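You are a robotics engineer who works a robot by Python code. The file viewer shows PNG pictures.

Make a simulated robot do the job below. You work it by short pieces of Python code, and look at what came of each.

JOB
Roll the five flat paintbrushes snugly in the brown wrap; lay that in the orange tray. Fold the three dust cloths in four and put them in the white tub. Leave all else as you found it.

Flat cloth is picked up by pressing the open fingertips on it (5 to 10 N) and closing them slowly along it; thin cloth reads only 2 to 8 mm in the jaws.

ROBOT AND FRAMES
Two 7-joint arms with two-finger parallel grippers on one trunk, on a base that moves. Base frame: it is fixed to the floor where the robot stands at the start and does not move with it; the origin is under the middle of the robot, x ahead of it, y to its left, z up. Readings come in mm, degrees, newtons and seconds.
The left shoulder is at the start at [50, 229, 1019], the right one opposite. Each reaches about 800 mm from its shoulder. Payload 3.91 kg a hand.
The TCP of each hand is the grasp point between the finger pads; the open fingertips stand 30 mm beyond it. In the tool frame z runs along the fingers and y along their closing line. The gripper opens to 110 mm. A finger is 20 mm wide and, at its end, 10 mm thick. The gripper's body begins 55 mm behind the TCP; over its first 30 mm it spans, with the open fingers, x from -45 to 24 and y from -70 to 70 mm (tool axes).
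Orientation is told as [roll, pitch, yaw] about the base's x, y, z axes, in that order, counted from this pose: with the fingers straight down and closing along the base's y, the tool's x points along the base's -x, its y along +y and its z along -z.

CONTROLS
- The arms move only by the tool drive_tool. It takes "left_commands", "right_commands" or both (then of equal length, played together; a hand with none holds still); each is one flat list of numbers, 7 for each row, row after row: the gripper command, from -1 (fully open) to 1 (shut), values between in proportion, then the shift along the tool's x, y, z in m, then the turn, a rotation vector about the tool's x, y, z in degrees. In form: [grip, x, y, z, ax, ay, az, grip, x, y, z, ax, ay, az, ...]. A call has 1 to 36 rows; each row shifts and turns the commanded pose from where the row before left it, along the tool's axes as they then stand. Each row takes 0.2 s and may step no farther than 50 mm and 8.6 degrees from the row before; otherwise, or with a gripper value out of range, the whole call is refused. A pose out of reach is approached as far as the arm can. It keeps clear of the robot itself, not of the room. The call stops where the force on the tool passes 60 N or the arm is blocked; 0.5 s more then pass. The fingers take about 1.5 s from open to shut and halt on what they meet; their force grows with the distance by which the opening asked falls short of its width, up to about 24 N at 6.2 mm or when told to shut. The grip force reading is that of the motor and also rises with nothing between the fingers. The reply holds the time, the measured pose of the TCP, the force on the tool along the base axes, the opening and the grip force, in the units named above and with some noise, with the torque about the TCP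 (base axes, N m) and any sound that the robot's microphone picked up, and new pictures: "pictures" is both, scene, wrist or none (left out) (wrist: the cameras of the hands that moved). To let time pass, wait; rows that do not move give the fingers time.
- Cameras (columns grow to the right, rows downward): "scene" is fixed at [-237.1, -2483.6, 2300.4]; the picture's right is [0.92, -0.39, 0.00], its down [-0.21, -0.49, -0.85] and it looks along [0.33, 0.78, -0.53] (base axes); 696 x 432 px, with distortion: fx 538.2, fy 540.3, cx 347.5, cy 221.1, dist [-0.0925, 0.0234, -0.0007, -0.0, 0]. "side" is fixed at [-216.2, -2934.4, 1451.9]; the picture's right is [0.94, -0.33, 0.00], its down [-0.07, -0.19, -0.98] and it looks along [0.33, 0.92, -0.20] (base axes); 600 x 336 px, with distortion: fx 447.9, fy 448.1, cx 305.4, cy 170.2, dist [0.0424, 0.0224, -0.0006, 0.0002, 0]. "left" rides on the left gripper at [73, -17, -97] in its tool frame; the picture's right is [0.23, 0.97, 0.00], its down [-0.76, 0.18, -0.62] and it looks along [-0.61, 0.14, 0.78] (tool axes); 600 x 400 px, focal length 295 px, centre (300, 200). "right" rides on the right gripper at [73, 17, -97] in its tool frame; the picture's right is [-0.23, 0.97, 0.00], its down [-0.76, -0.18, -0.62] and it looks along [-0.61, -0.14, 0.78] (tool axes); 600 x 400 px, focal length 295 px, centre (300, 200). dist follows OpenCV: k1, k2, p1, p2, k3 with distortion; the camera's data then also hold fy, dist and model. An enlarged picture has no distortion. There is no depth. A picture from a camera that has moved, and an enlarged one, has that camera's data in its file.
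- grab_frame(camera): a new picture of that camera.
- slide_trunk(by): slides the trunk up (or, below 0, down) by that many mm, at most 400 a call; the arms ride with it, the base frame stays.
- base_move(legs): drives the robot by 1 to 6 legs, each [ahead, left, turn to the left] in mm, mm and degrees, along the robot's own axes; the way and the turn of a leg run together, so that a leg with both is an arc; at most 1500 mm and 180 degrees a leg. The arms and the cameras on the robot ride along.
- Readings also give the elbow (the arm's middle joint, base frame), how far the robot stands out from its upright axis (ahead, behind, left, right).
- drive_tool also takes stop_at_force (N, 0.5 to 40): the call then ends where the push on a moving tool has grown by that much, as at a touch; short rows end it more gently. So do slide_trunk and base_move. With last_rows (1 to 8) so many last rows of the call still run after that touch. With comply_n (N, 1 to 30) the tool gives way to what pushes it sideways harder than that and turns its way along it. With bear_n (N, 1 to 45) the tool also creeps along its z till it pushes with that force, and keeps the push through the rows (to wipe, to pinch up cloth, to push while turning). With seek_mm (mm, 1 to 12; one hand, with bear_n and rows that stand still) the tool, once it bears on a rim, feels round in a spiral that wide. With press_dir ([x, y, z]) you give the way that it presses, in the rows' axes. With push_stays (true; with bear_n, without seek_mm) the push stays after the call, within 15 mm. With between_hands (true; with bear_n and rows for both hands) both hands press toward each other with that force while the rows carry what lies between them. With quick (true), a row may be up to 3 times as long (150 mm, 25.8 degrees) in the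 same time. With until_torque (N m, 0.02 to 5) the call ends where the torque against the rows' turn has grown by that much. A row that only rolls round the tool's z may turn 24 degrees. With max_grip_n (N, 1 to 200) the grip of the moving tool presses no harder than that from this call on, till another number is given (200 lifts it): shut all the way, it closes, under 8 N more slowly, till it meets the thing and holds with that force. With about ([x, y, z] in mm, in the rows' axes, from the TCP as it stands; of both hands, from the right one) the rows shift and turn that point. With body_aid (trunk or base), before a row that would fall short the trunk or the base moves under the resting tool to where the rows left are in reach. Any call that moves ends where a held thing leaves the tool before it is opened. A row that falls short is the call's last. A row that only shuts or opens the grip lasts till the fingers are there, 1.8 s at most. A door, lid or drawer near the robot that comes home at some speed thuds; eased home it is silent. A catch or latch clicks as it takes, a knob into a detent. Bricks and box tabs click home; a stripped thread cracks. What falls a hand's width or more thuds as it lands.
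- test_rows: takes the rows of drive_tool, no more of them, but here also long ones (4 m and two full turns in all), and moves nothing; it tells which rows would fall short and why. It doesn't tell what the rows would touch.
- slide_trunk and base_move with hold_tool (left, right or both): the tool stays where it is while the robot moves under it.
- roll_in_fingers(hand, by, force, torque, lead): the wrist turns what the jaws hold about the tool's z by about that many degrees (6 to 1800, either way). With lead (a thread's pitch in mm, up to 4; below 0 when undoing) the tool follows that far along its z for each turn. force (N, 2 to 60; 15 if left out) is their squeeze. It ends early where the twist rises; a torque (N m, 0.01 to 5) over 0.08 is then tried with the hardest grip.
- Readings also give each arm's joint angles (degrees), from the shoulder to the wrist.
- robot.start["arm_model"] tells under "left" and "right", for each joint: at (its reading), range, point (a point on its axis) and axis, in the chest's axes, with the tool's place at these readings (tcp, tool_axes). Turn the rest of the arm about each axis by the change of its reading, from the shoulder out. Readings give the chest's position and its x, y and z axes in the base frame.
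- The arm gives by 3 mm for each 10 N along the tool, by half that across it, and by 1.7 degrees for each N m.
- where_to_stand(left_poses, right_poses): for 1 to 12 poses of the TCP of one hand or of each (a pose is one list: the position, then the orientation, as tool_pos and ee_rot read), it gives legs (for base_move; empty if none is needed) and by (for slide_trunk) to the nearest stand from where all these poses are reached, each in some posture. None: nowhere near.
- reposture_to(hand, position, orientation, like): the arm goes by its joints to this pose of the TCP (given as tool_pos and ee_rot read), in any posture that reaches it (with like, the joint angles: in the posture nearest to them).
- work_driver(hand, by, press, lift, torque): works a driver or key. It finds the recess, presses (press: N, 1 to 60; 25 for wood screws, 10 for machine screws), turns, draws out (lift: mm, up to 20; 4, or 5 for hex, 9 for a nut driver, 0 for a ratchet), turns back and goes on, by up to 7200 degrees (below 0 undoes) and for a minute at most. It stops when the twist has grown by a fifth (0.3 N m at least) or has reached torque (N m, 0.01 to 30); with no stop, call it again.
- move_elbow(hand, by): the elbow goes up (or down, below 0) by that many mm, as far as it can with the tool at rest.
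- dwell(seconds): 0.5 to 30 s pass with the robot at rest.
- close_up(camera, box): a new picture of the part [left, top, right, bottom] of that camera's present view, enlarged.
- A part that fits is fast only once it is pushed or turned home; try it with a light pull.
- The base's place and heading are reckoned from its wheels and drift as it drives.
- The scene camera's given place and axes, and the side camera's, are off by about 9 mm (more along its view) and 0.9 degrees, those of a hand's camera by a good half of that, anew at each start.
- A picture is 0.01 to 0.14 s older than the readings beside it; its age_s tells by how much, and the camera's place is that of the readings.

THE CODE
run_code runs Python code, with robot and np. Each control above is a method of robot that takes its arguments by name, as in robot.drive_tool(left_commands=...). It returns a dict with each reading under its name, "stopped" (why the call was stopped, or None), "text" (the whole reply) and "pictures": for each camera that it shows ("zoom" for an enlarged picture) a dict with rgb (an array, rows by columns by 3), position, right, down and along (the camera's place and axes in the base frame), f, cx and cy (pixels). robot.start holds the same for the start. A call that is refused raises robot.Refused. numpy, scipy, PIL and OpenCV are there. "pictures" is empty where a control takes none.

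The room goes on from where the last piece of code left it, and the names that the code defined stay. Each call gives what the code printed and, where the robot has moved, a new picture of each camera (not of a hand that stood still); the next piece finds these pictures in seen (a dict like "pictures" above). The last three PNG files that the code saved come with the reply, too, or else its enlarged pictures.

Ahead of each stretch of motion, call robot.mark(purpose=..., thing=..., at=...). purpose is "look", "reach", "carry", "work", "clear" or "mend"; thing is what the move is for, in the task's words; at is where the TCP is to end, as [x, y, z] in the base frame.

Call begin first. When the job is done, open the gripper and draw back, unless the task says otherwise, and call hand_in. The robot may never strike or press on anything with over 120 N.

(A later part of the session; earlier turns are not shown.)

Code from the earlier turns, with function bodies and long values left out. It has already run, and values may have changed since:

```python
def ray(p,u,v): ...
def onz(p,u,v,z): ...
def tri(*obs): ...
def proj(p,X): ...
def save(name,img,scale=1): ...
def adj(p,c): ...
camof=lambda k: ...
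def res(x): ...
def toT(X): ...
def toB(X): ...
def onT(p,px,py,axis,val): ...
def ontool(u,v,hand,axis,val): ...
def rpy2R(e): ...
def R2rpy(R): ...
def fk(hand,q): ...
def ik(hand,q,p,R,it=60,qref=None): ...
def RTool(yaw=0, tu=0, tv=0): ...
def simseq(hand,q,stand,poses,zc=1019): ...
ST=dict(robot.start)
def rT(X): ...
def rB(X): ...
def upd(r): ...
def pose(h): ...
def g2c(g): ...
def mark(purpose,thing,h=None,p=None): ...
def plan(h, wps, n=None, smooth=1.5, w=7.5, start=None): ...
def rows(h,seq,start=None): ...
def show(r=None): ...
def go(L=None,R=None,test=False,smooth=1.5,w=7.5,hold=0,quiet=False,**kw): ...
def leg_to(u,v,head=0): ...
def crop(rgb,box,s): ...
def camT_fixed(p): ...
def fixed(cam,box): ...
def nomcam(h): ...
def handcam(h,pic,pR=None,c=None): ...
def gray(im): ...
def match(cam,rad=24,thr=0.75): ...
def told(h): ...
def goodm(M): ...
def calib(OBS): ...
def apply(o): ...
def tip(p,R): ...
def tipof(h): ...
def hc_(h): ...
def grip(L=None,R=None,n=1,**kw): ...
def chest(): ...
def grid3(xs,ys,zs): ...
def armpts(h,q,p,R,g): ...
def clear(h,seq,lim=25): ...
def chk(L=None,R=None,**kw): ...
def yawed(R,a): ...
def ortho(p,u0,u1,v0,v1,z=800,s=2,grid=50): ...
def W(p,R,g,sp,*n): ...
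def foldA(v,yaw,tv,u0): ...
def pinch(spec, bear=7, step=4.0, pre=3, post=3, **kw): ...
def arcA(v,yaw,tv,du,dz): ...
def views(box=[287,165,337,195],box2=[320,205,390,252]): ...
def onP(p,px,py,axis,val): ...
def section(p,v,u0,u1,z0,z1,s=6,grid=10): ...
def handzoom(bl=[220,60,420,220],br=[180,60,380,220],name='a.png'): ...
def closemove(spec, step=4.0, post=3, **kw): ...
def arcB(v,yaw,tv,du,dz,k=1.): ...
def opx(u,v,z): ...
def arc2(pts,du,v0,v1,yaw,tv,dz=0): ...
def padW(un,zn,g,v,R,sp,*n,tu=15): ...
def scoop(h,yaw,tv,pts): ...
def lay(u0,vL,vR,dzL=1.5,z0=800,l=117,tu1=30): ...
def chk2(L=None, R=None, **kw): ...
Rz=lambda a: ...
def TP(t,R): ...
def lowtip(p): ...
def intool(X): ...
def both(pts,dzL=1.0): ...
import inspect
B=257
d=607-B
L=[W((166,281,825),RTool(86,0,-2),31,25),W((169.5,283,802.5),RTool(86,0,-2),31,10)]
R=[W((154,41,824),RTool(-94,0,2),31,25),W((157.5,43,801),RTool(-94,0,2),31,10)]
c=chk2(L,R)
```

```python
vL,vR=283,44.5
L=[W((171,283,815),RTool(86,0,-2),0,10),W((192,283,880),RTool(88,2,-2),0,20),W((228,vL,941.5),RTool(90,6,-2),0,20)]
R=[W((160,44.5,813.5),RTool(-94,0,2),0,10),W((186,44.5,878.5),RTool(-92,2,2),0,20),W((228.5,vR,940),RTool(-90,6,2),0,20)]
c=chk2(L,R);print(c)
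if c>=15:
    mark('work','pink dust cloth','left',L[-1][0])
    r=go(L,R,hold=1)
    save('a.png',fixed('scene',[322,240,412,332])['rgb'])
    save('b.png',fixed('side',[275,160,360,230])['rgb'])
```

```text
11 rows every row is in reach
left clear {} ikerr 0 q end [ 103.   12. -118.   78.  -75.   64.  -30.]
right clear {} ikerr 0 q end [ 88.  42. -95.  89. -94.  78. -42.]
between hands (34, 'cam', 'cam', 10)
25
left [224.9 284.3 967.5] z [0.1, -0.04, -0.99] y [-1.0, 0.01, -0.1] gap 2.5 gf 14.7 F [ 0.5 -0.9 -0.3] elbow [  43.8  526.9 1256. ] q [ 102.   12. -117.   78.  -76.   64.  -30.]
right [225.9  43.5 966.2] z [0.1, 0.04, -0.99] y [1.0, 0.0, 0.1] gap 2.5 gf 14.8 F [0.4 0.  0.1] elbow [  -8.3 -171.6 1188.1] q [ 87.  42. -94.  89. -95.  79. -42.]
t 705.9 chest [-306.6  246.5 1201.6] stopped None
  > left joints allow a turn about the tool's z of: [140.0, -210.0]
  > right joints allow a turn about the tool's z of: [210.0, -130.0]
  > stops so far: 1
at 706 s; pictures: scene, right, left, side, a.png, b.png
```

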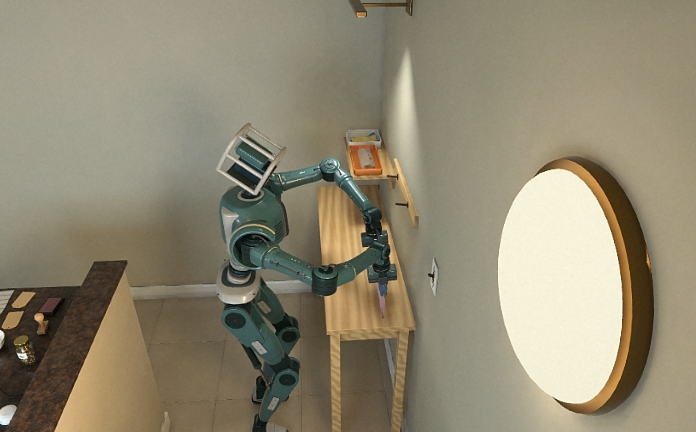

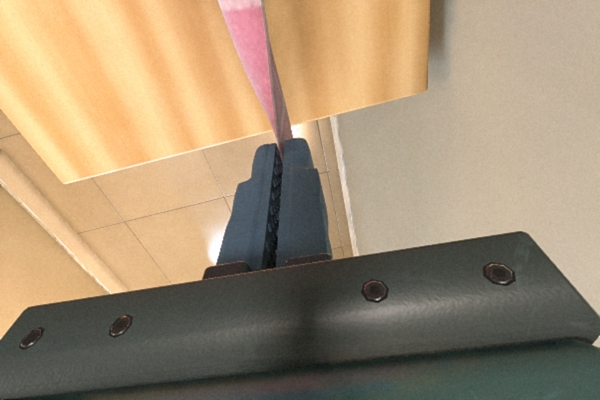

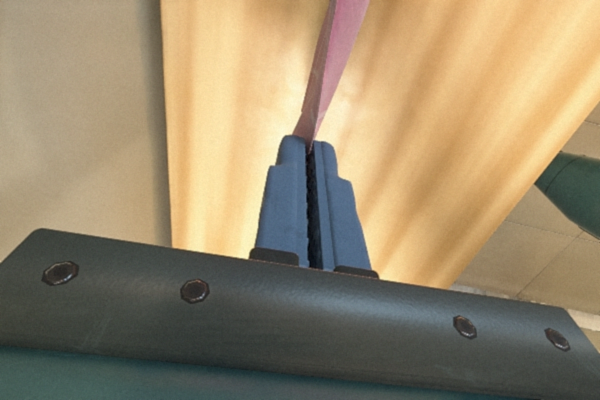

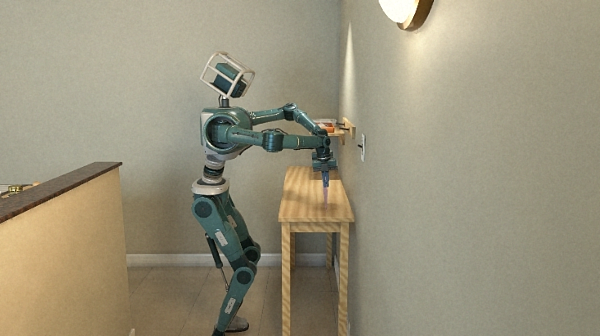

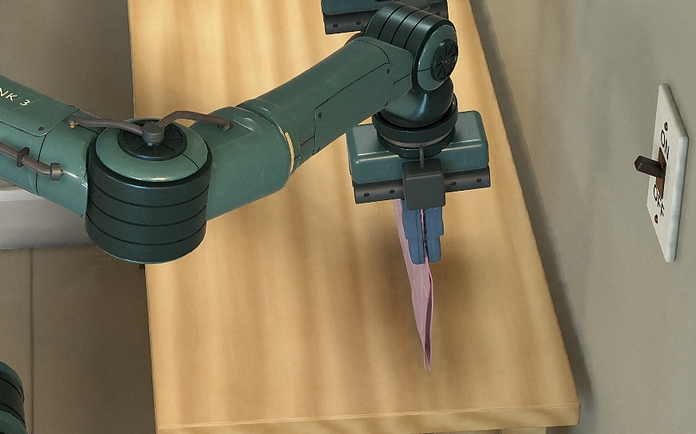

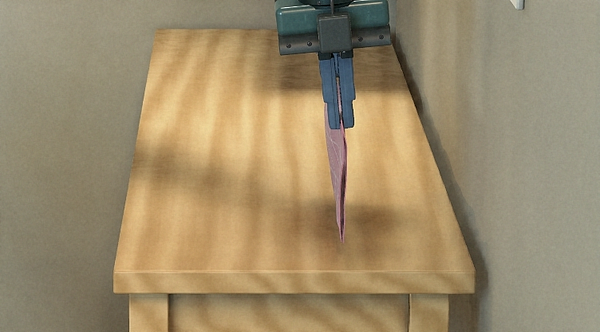

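```python
cs=fixed('side',[305,175,345,215]);save('a.png',section(cs,25,170,290,790,960,s=4,grid=20))
cs=fixed('scene',[365,280,405,325]);save('b.png',section(cs,25,170,290,790,960,s=4,grid=20))
L,Rr=lay(228,vL,vR);print(chk2(L,Rr))
```

```text
16 rows every row is in reach
left clear {} ikerr 0 q end [  92.    8. -135.  114. -142.   63.   40.]
right clear {} ikerr 0 q end [  65.   57. -108.  125. -158.   64.    1.]
between hands (34, 'cam', 'cam', 15)
25
at 706 s; pictures: scene, side, a.png, b.png
```

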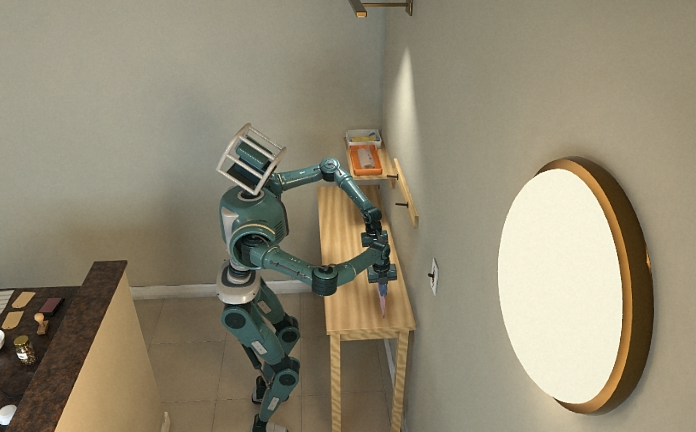

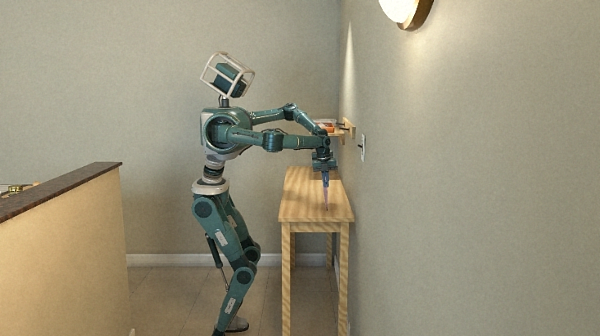

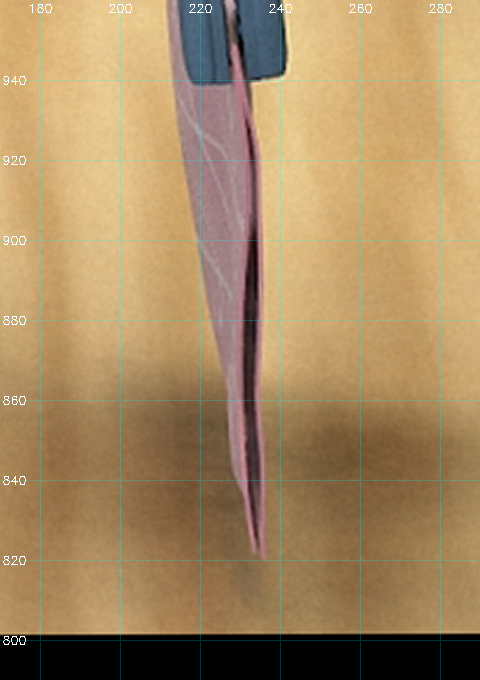

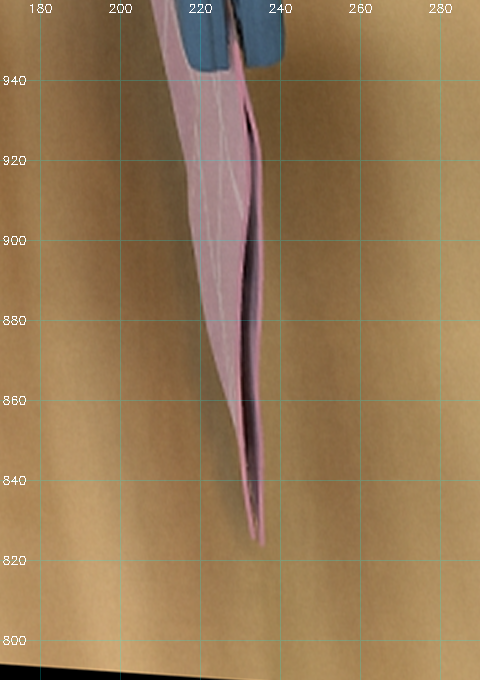

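```python
mark('work','pink dust cloth','left',L[-1][0])
r=go(L,Rr,hold=1)
save('a.png',fixed('scene',[322,262,412,332])['rgb'])
cs=fixed('side',[280,185,345,225]);save('b.png',section(cs,25,50,260,785,880,s=4,grid=20))
```

```text
left [ 81.2 283.6 833.6] z [0.5, -0.03, -0.86] y [-0.87, -0.01, -0.5] gap 2.5 gf 14.5 F [ 0.8 -1.8  0.2] elbow [  48.4  522.9 1178.9] q [  88.   11. -131.  114. -143.   66.   36.]
right [ 81.9  43.8 832.3] z [0.5, 0.03, -0.86] y [0.87, -0.0, 0.5] gap 2.5 gf 14.7 F [ 0.4  1.2 -0.2] elbow [ -85.5 -228.3 1118.9] q [  66.   56. -108.  125. -158.   64.    2.]
t 709.9 chest [-306.6  246.5 1202.1] stopped None
  > left joints allow a turn about the tool's z of: [220.0, -180.0]
  > right joints allow a turn about the tool's z of: [210.0, -200.0]
  > stops so far: 1
at 710 s; pictures: scene, right, left, side, a.png, b.png
```

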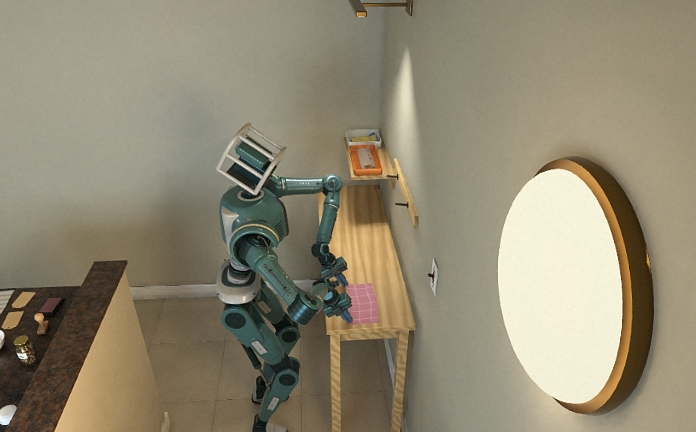

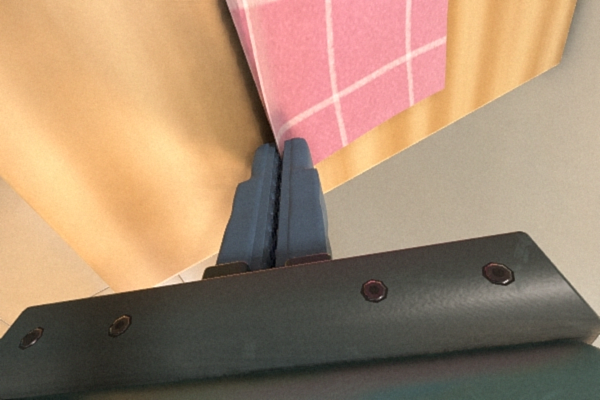

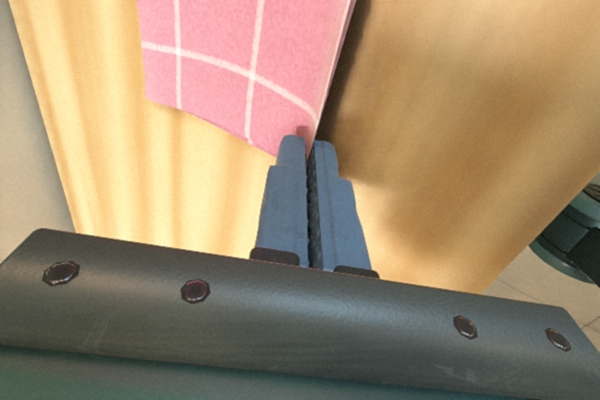

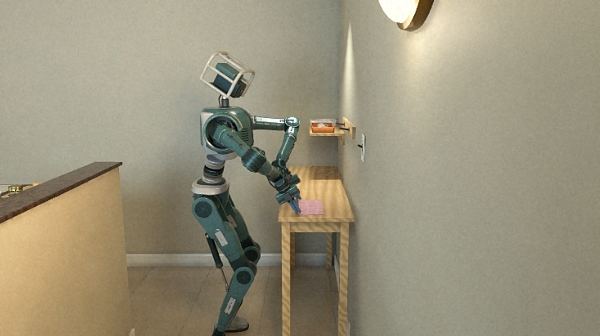

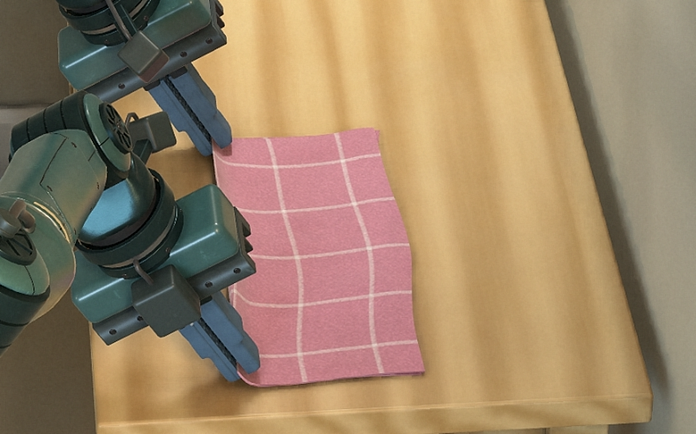

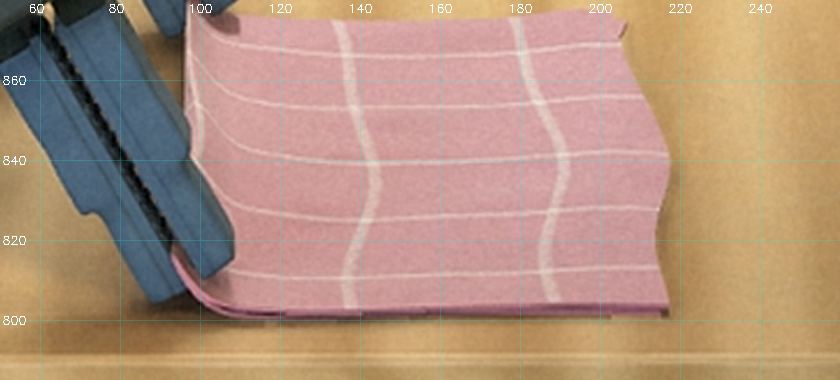

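```python
def rel(v,yaw,tv,dz):
    return [W((95,v,811+dz),RTool(yaw,30,tv),16,10,3),W((76,v,812+dz),RTool(yaw,30,tv),20,9),W((62,v,845+dz),RTool(yaw,27,tv),22,18)]
L=rel(vL,90,-2,1.5)+[W((90,240,895),RTool(55,12,0),45,28),W((140,168,880),RTool(0,0,0),62,28)]
R=rel(vR,-90,2,0)+[W((30,-20,885),RTool(-90,16,2),31,20),W((-5,-95,900),RTool(-90,6,2),31,12)]
# same timing for the release part
c=chk2(L,R,smooth=1.0);print(c)
S=go(L,R,test=True,smooth=1.0)
for a,b in zip(S['left'],S['right']):print(np.round(a[0]+30*a[1][:,2]),round(a[2]),np.round(b[0]+30*b[1][:,2]),round(b[2]))
```

```text
21 rows every row is in reach
left clear {} ikerr 0 q end [  94.   -5. -115.   74.  -78.   67. -105.]
right clear {} ikerr 0 q end [  83.   93. -103.  135. -107.   70.  -45.]
between hands (31, 'cam', 'cam', 8)
25
21 rows every row is in reach
[ 96. 283. 808.] 5 [ 97.  45. 807.] 5
[ 96. 283. 810.] 10 [ 96.  45. 808.] 10
[ 95. 283. 812.] 16 [ 95.  45. 810.] 15
[ 91. 283. 813.] 18 [ 93.  45. 811.] 17
[ 82. 283. 813.] 20 [ 86.  44. 811.] 19
[ 74. 283. 819.] 21 [ 78.  44. 813.] 20
[ 67. 283. 834.] 22 [ 71.  44. 824.] 21
[ 64. 280. 849.] 25 [ 64.  44. 839.] 22
[ 69. 272. 858.] 30 [ 58.  36. 850.] 24
[ 74. 263. 868.] 34 [ 51.  21. 859.] 26
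[ 80. 255. 877.] 39 [ 43.   7. 868.] 28
[ 85. 247. 887.] 43 [ 36.  -7. 877.] 30
[ 91. 239. 894.] 46 [ 30. -21. 884.] 31
[ 97. 229. 893.] 49 [ 25. -31. 887.] 31
[104. 219. 891.] 51 [ 20. -41. 889.] 31
[111. 210. 889.] 53 [ 16. -51. 891.] 31
[117. 200. 887.] 55 [ 11. -61. 893.] 31
[124. 191. 885.] 58 [  6. -71. 895.] 31
[130. 182. 883.] 60 [  2. -81. 897.] 31
[137. 172. 881.] 62 [ -3. -90. 899.] 31
[140. 168. 880.] 62 [ -5. -95. 900.] 31
at 710 s; pictures: scene, side
```

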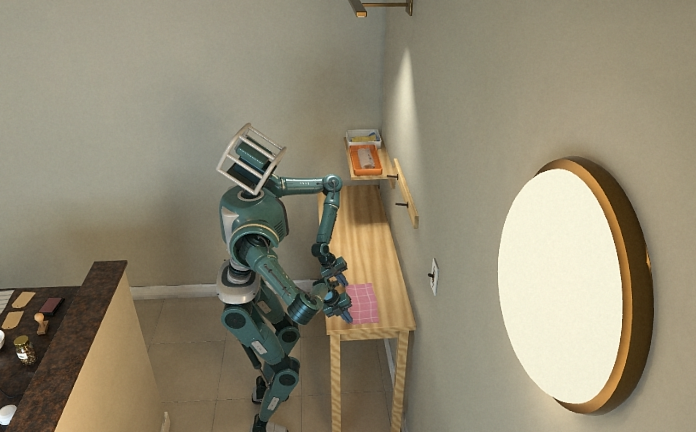

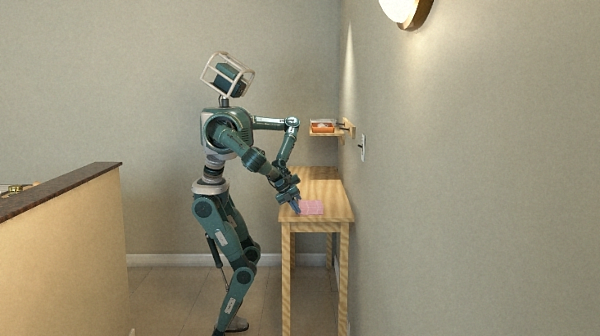

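```python
mark('clear','pink dust cloth','left',L[-1][0])
r=go(L,R,smooth=1.0)
cl=hc_('left')
save('a.png',ortho(cl,50,260,0,330,z=802,s=3,grid=50))
cs=fixed('scene',[322,272,412,332]);save('b.png',ortho(cs,50,260,0,330,z=802,s=3,grid=50));save('c.png',cs['rgb'])
```

```text
left [139.7 168.4 910.1] z [0.0, -0.0, -1.0] y [0.01, 1.0, -0.0] gap 62.6 gf 0.0 F [ 0.5 -0.9 -0.1] elbow [  50.4  436.1 1211.9] q [  94.   -4. -115.   74.  -79.   67. -105.]
right [ -8.5 -96.6 930.1] z [0.1, 0.04, -0.99] y [0.99, -0.0, 0.1] gap 31.6 gf 0.0 F [0.4 0.6 0.1] elbow [-250.7 -292.3 1197.1] q [  81.   93. -101.  135. -107.   70.  -45.]
t 714.7 chest [-306.6  246.4 1201. ] stopped None
  > left joints allow a turn about the tool's z of: [60.0, -290.0]
  > right joints allow a turn about the tool's z of: [210.0, -120.0]
  > stops so far: 1
at 715 s; pictures: scene, right, left, side, a.png, b.png, c.png
```

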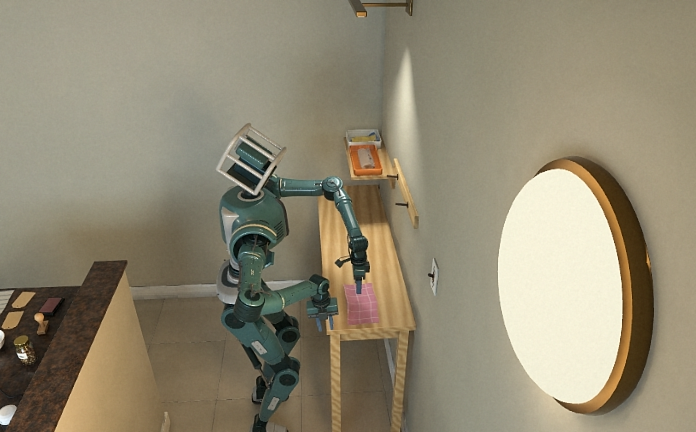

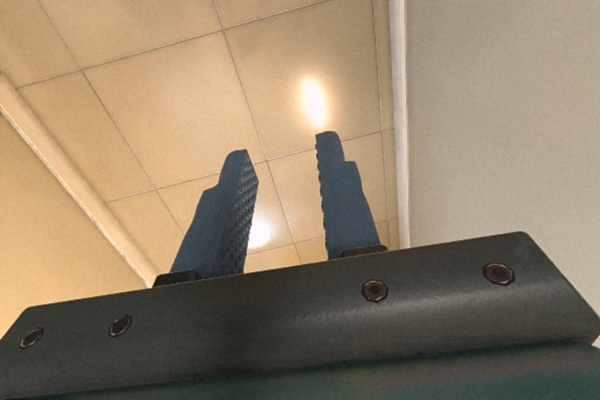

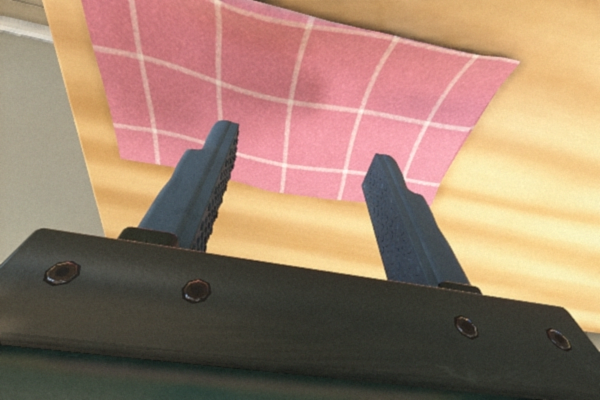

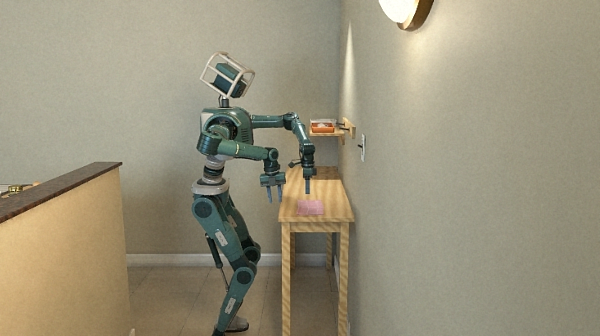

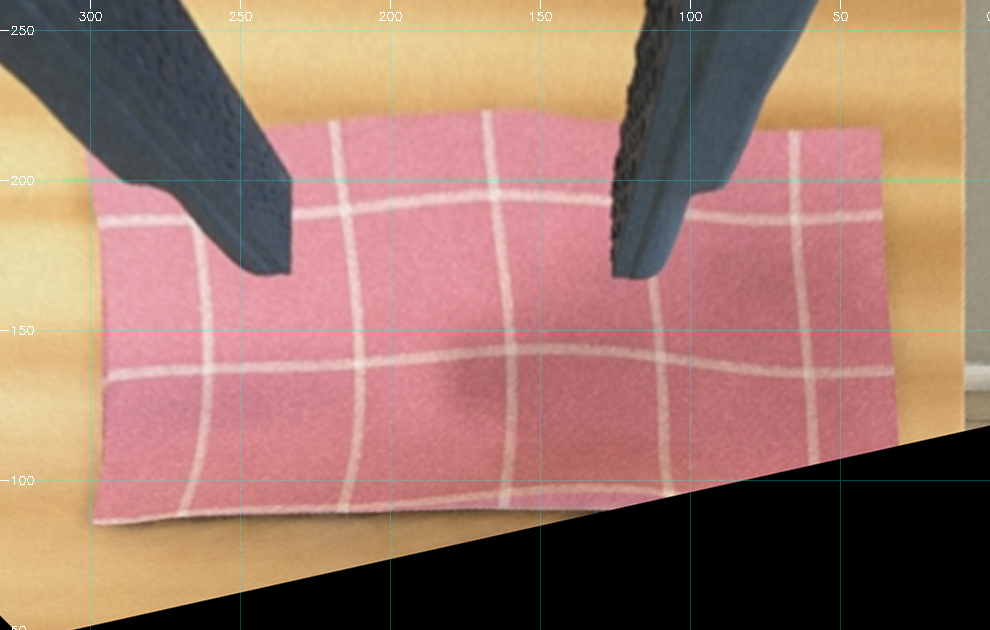

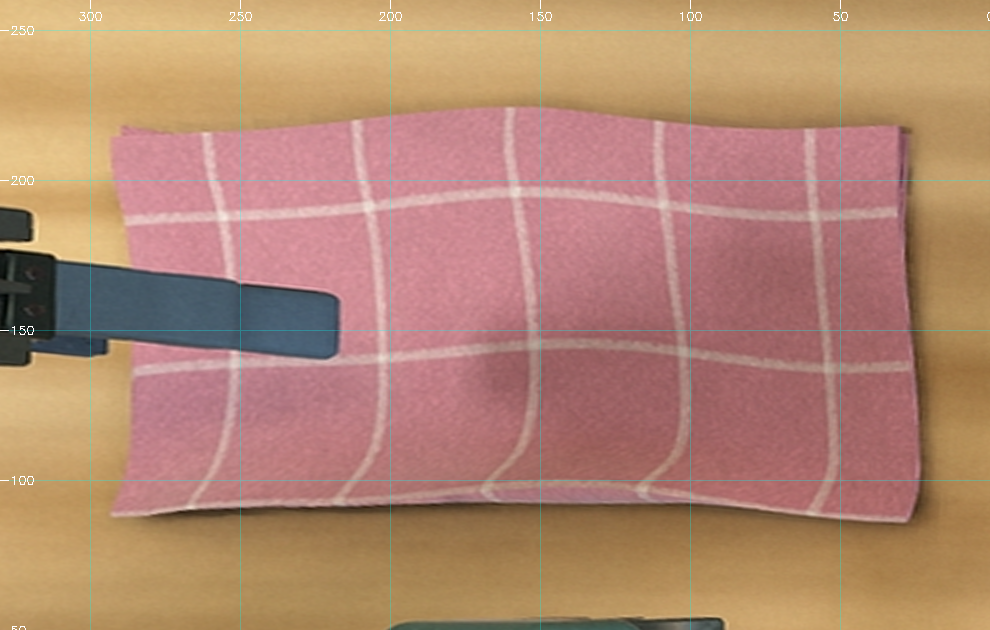

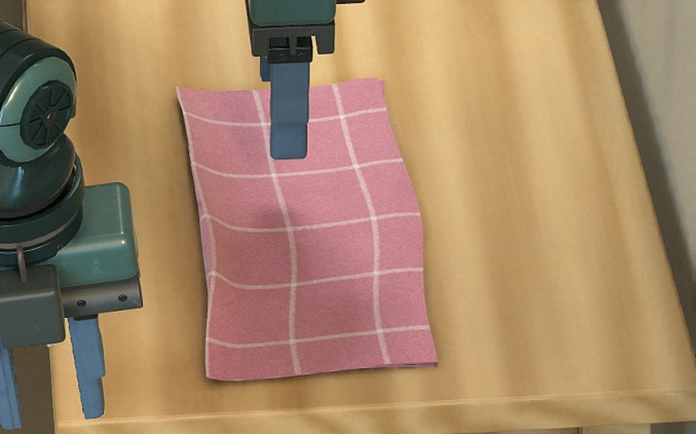

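```python
Rp=RTool(3,0,0)
L=[W((150,165,830),Rp,62,25),W((152,164.5,805),Rp,62,10)]
c=chk2(L,None);print(c)
if c>=15:
    mark('reach','pink dust cloth','left',L[-1][0])
    r=go(L,None,hold=1,quiet=True);print(tipof('left'),ST['left_contact_force'])
    mark('work','pink dust cloth','left')
    r=pinch({'left':None},bear=10,step=3.4,pre=4,post=4,max_grip_n=22)
    save('a.png',fixed('scene',[332,272,402,332])['rgb'])
    save('b.png',fixed('side',[285,185,340,222])['rgb'])
```

```text
7 rows every row is in reach
left clear {} ikerr 0 q end [  84.   -9. -119.   62.  -82.   63. -107.]
25
[152.6 164.4 804.8] [0.4, -1.0, -0.2]
left [152.1 162.2 831.2] z [0.0, -0.0, -1.0] y [-0.05, 1.0, -0.0] gap 3.1 gf 23.4 F [-0.3 -2.4  9.9] elbow [  41.8  411.1 1154. ] q [  83.   -9. -118.   61.  -83.   63. -107.]
right [ -9.2 -96.4 930.2] z [0.1, 0.04, -0.99] y [0.99, -0.0, 0.1] gap 31.6 gf 0.1 F [0.5 0.5 0.2] elbow [-250.7 -292.3 1197.1] q [  81.   93. -101.  135. -107.   70.  -45.]
t 725.3 chest [-307.3  246.5 1201.1] stopped None
  > left joints allow a turn about the tool's z of: [60.0, -290.0]
  > stops so far: 1
left tip [152.2 162.1 801.2]
at 725 s; pictures: scene, left, side, a.png, b.png
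```

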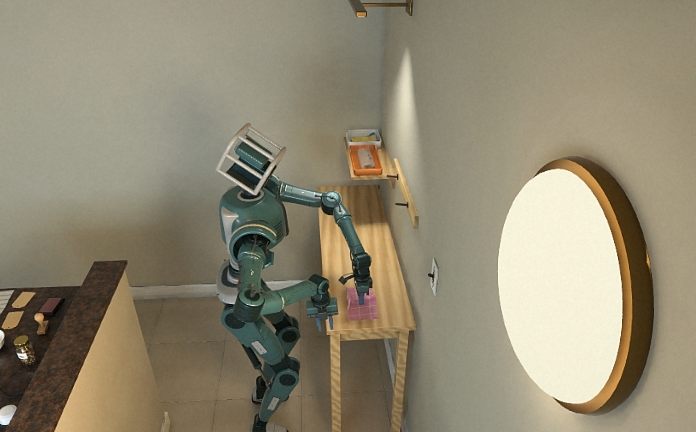

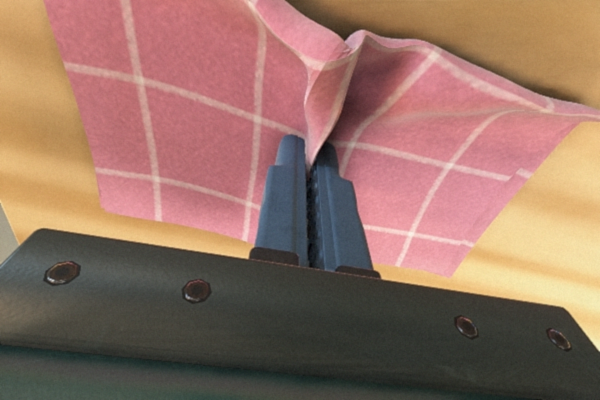

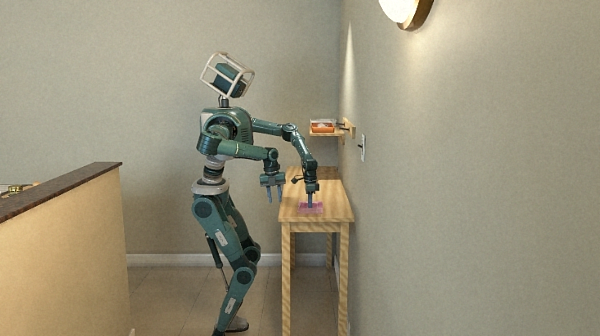

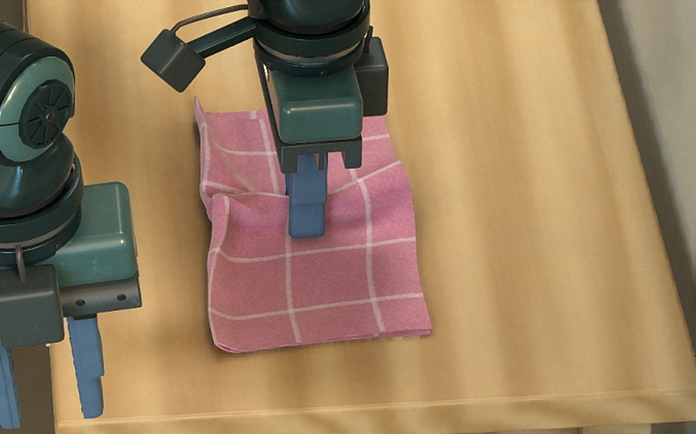

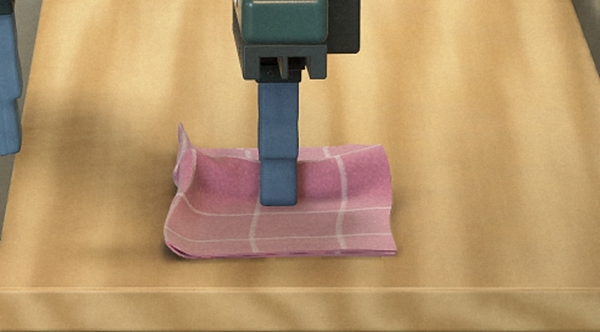

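```python
cl=hc_('left')
save('a.png',ortho(cl,60,260,20,320,z=802,s=3,grid=50))
z=robot.close_up(camera='left',box=[380,60,600,290])['pictures']['zoom'];save('b.png',z['rgb'])
cs=fixed('scene',[340,280,390,328]);save('c.png',ortho(cs,60,260,20,320,z=802,s=3,grid=50))
```

```text
at 725 s; pictures: a.png, b.png, c.png
```

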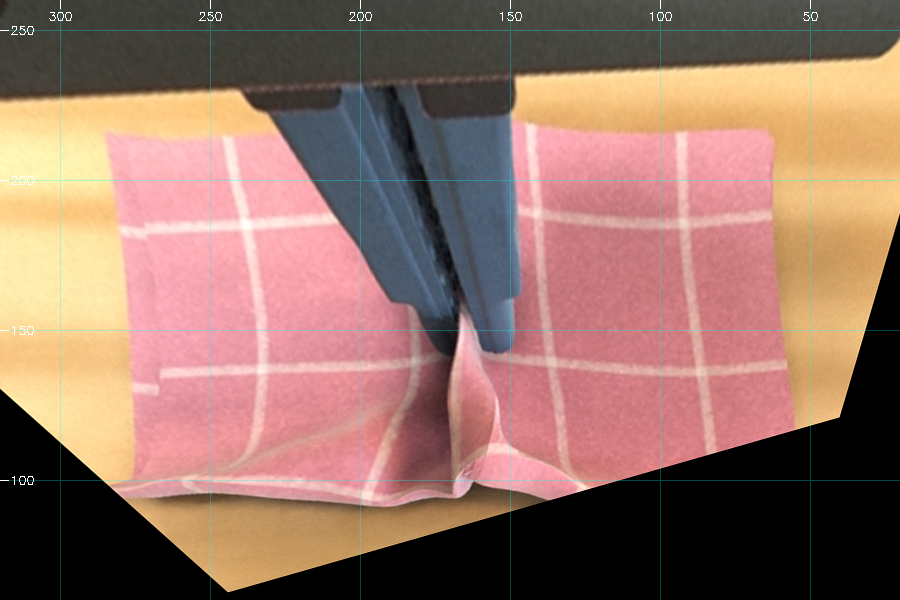

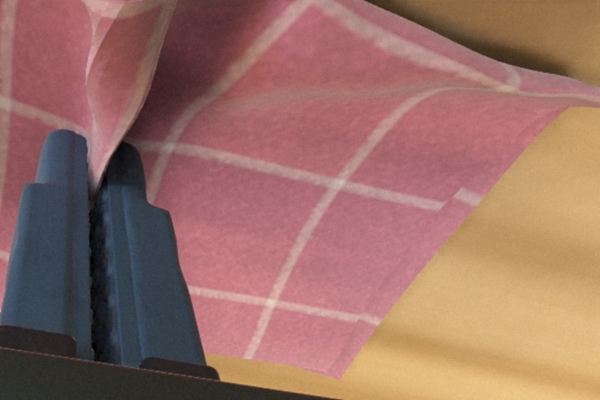

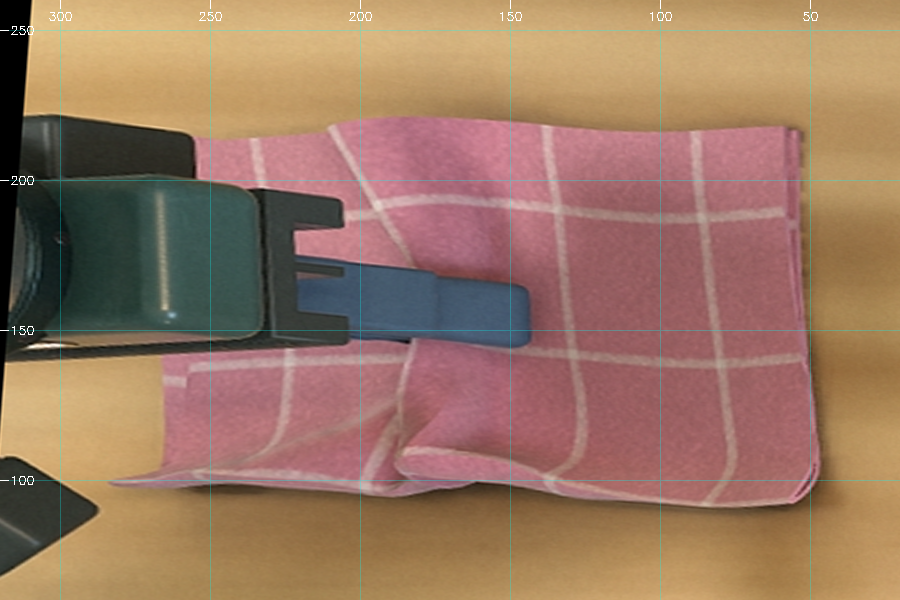

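```python
L=[W((152,162,822),RTool(3,0,0),0,10),W((152,162,860),RTool(3,0,0),0,16)]
mark('work','pink dust cloth','left',L[-1][0])
r=go(L,None,smooth=1.0)
save('a.png',fixed('scene',[332,268,402,332])['rgb'])
save('b.png',fixed('side',[285,180,340,222])['rgb'])
```

```text
left [151.3 163.7 884.9] z [-0.0, -0.0, -1.0] y [-0.05, 1.0, -0.0] gap 3.1 gf 24.3 F [ 0.6 -0.8 -0.3] elbow [  47.7  424.6 1188.7] q [  89.   -6. -115.   68.  -80.   67. -105.]
right [ -8.7 -96.4 930.1] z [0.1, 0.04, -0.99] y [0.99, -0.0, 0.1] gap 31.6 gf 0.0 F [0.2 0.4 0. ] elbow [-250.7 -292.3 1197.1] q [  81.   93. -101.  135. -107.   70.  -45.]
t 726.9 chest [-306.6  246.5 1201. ] stopped None
  > left joints allow a turn about the tool's z of: [60.0, -290.0]
  > stops so far: 1
at 727 s; pictures: scene, left, side, a.png, b.png
```

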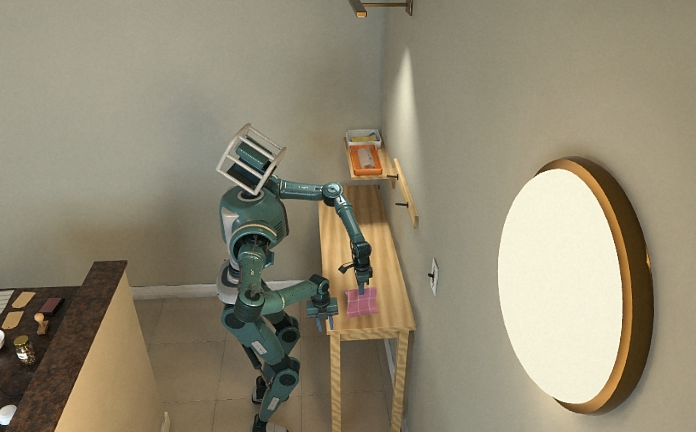

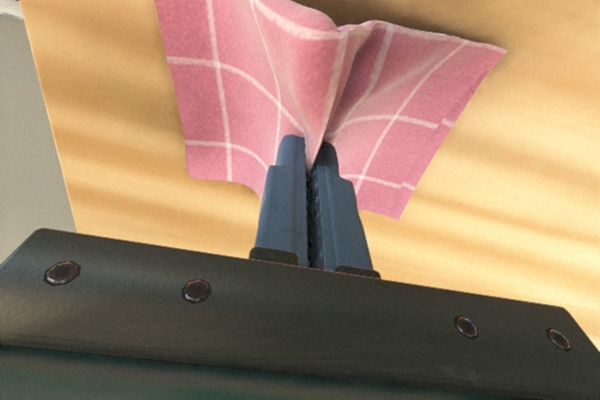

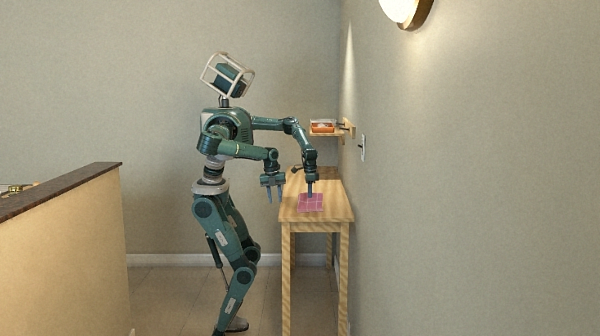

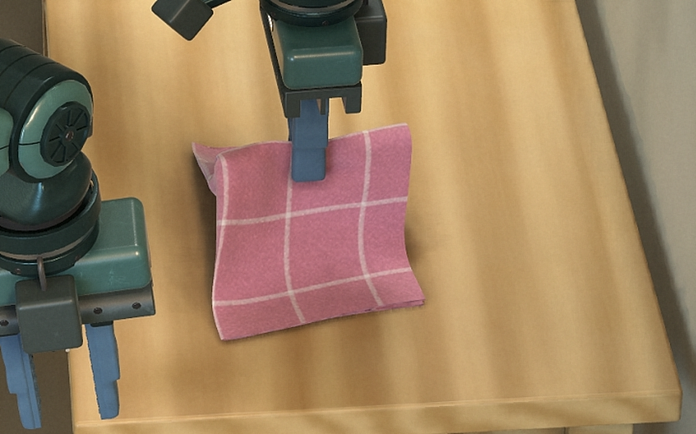

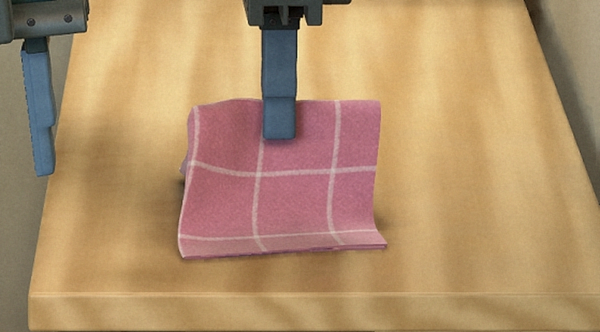

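```python
L=[W((152,163,925),RTool(3,0,0),0,20),W((135,175,975),RTool(5,0,0),0,22)]
mark('work','pink dust cloth','left',L[-1][0])
r=go(L,None,smooth=1.0,hold=1)
save('a.png',fixed('scene',[330,245,400,315])['rgb'])
save('b.png',fixed('side',[280,160,340,215])['rgb'])
```

```text
left [ 135.3  174.1 1004.7] z [-0.0, 0.01, -1.0] y [-0.09, 1.0, 0.01] gap 3.1 gf 23.9 F [ 0.7 -0.8 -0.3] elbow [  45.9  455.6 1260.9] q [ 102.   -1. -107.   79.  -74.   76.  -99.]
right [ -8.7 -96.4 930. ] z [0.1, 0.04, -0.99] y [0.99, -0.0, 0.1] gap 31.6 gf 0.1 F [0.3 0.5 0. ] elbow [-250.7 -292.3 1197.1] q [  81.   93. -101.  135. -107.   70.  -45.]
t 728.8 chest [-306.5  246.4 1201. ] stopped None
  > left joints allow a turn about the tool's z of: [70.0, -290.0]
  > stops so far: 1
at 729 s; pictures: scene, left, side, a.png, b.png
```

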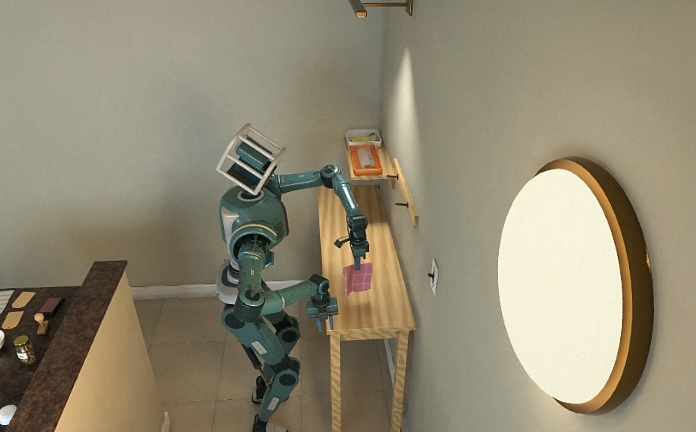

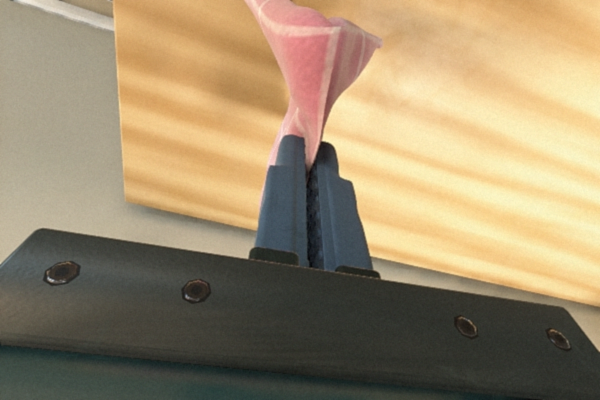

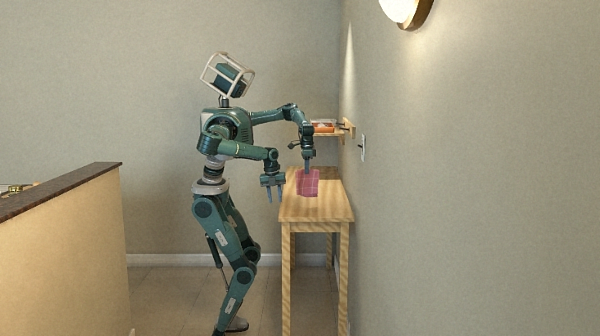

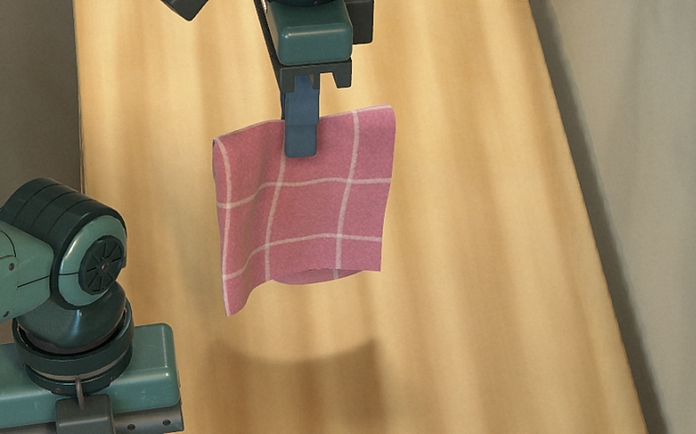

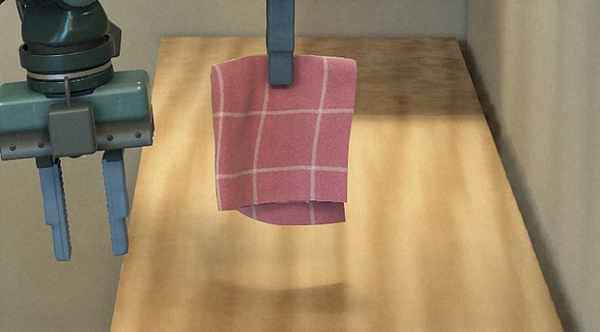

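```python
z=robot.close_up(camera='left',box=[200,0,440,180])['pictures']['zoom'];save('a.png',z['rgb'])
cs=fixed('side',[288,160,330,202]);save('b.png',section(cs,168,50,230,830,1020,s=4,grid=20))
cs=fixed('scene',[335,252,385,302]);save('c.png',section(cs,168,50,230,830,1020,s=4,grid=20))
```

```text
at 730 s; pictures: a.png, b.png, c.png
```

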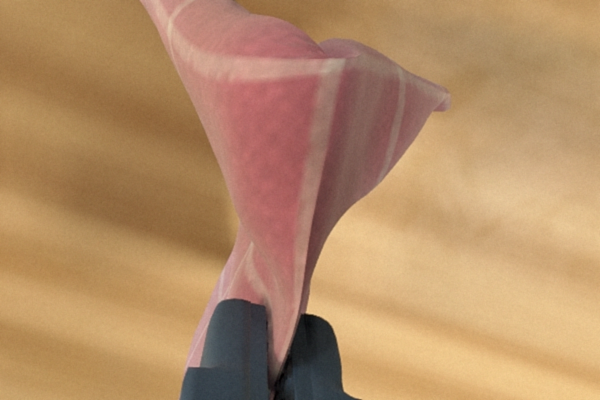

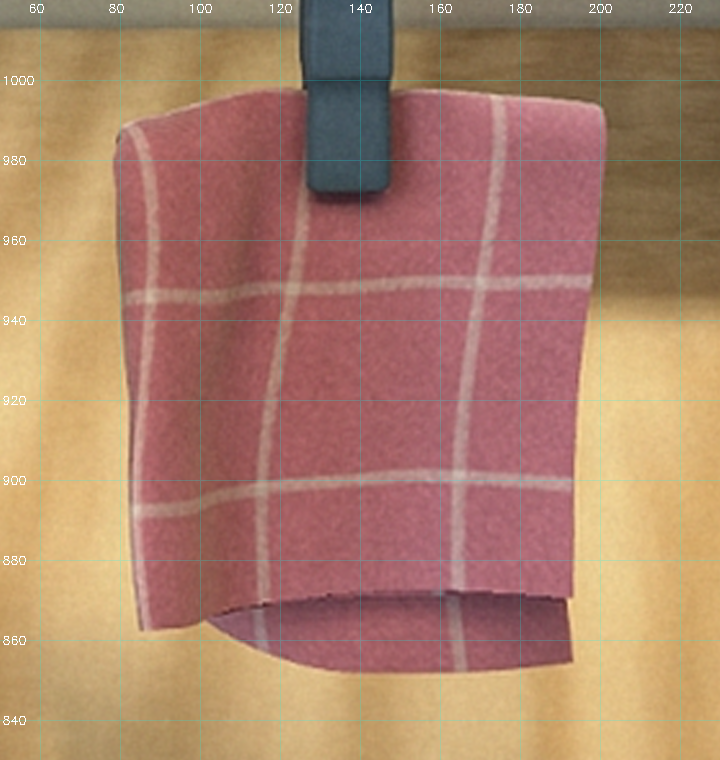

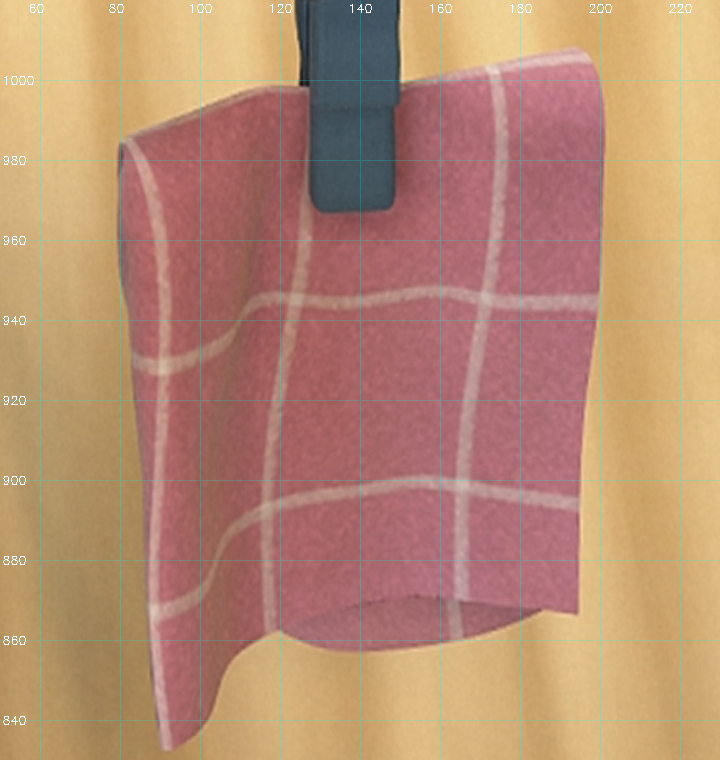

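```python
mark('carry','pink dust cloth','left',pose('left')[0]+[0,607-246,0])
r=upd(robot.base_move(legs=[leg_to(-307,607)]));show(r)
L=[W((70,640,1110),RTool(35,0,0),0,35),W((55,790,1222),RTool(60,0,0),0,35),W((68,1000,1265),RTool(85,0,0),0,35),W((105,1150,1255),RTool(90,3,0),0,25)]
c=chk2(L,None);print(c)
```

```text
left [ 133.   525.4 1004.8] z [-0.0, 0.01, -1.0] y [-0.07, 1.0, 0.01] gap 3.1 gf 24.5 F [ 0.6 -0.6 -0.3] elbow [  47.5  807.6 1261. ] q [ 102.   -1. -107.   79.  -74.   76.  -99.]
right [-14.9 257.2 930.3] z [0.1, 0.04, -0.99] y [0.99, -0.02, 0.1] gap 31.6 gf 0.1 F [ 0.4  0.4 -0.1] elbow [-259.9   63.4 1197. ] q [  81.   93. -101.  135. -107.   70.  -45.]
t 733.7 chest [-307.9  604.5 1200.8] stopped None
  > stops so far: 1
25 rows every row is in reach
left clear {} ikerr 0 q end [ 151.   62. -130.   61.  -76.  114.  -97.]
25
at 734 s; pictures: scene, right, left, side
```

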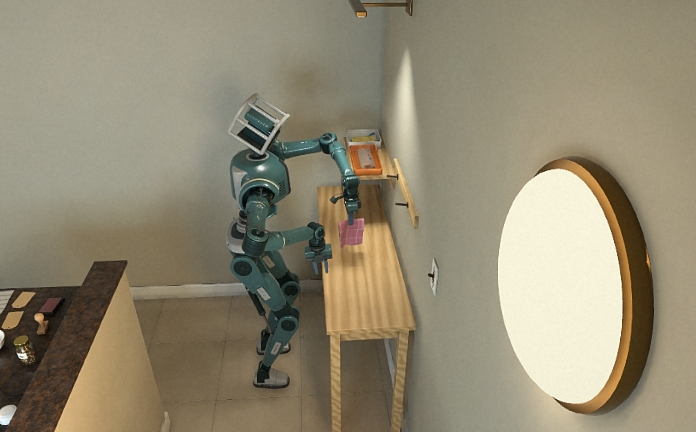

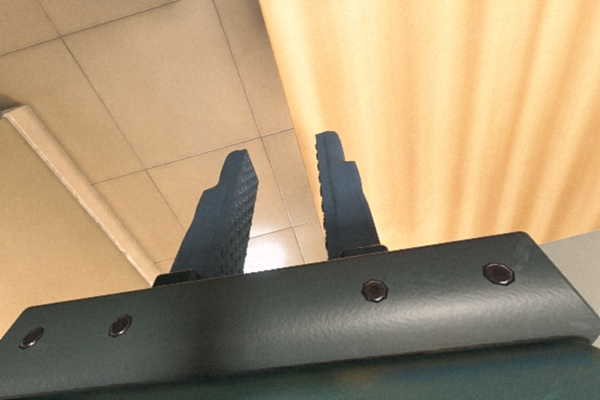

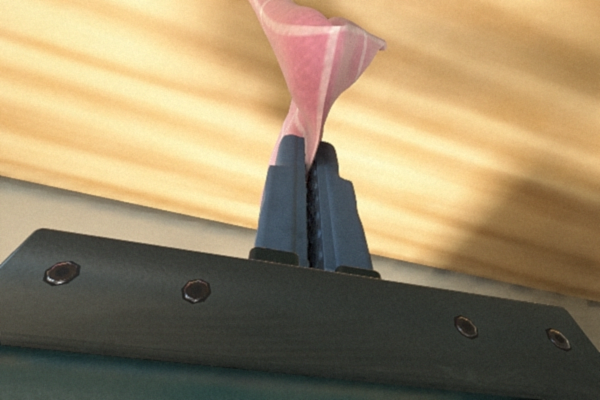

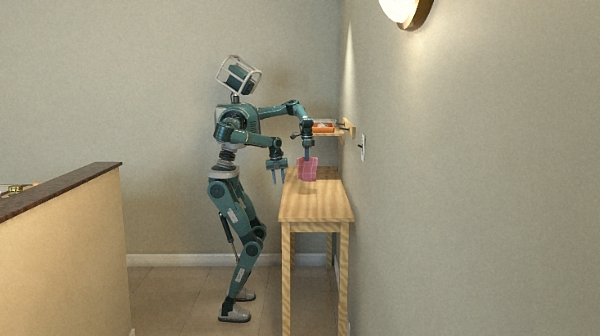

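```python
L=[W((70,640,1110),RTool(35,0,0),0,35),W((55,790,1220),RTool(60,0,0),0,35),W((66,1000,1260),RTool(85,2,0),0,35),W((100,1148,1250),RTool(90,5,0),0,25)]
c=chk2(L,None);print(c)
if c>=15:
    mark('carry','pink dust cloth','left',L[-1][0])
    r=go(L,None,hold=2)
    cl=hc_('left');save('a.png',ortho(cl,20,380,1020,1270,z=1156,s=2.5,grid=50))
    cs=fixed('scene',[322,105,387,160]);save('b.png',section(cs,1100,20,260,1090,1300,s=3.5,grid=20))
    cs=fixed('side',[280,95,335,140]);save('c.png',section(cs,1100,20,260,1090,1300,s=3.5,grid=20))
```

```text
25 rows every row is in reach
left clear {} ikerr 0 q end [ 152.   66. -126.   65.  -78.  114.  -95.]
25
left [  98.4 1147.5 1280.2] z [0.08, 0.0, -1.0] y [-1.0, 0.0, -0.08] gap 3.1 gf 24.0 F [ 0.8 -1.1 -0.2] elbow [-176.8 1106.4 1322.1] q [ 152.   66. -128.   65.  -78.  114.  -95.]
right [-15.1 256.  930.1] z [0.1, 0.04, -0.99] y [0.99, -0.02, 0.1] gap 31.6 gf 0.0 F [ 0.2 -0.   0. ] elbow [-259.9   63.4 1197. ] q [  81.   93. -101.  135. -107.   70.  -45.]
t 741.0 chest [-307.9  603.1 1201.2] stopped None
  > left joints allow a turn about the tool's z of: [70.0, -270.0]
  > stops so far: 1
at 742 s; pictures: scene, left, side, a.png, b.png, c.png
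```

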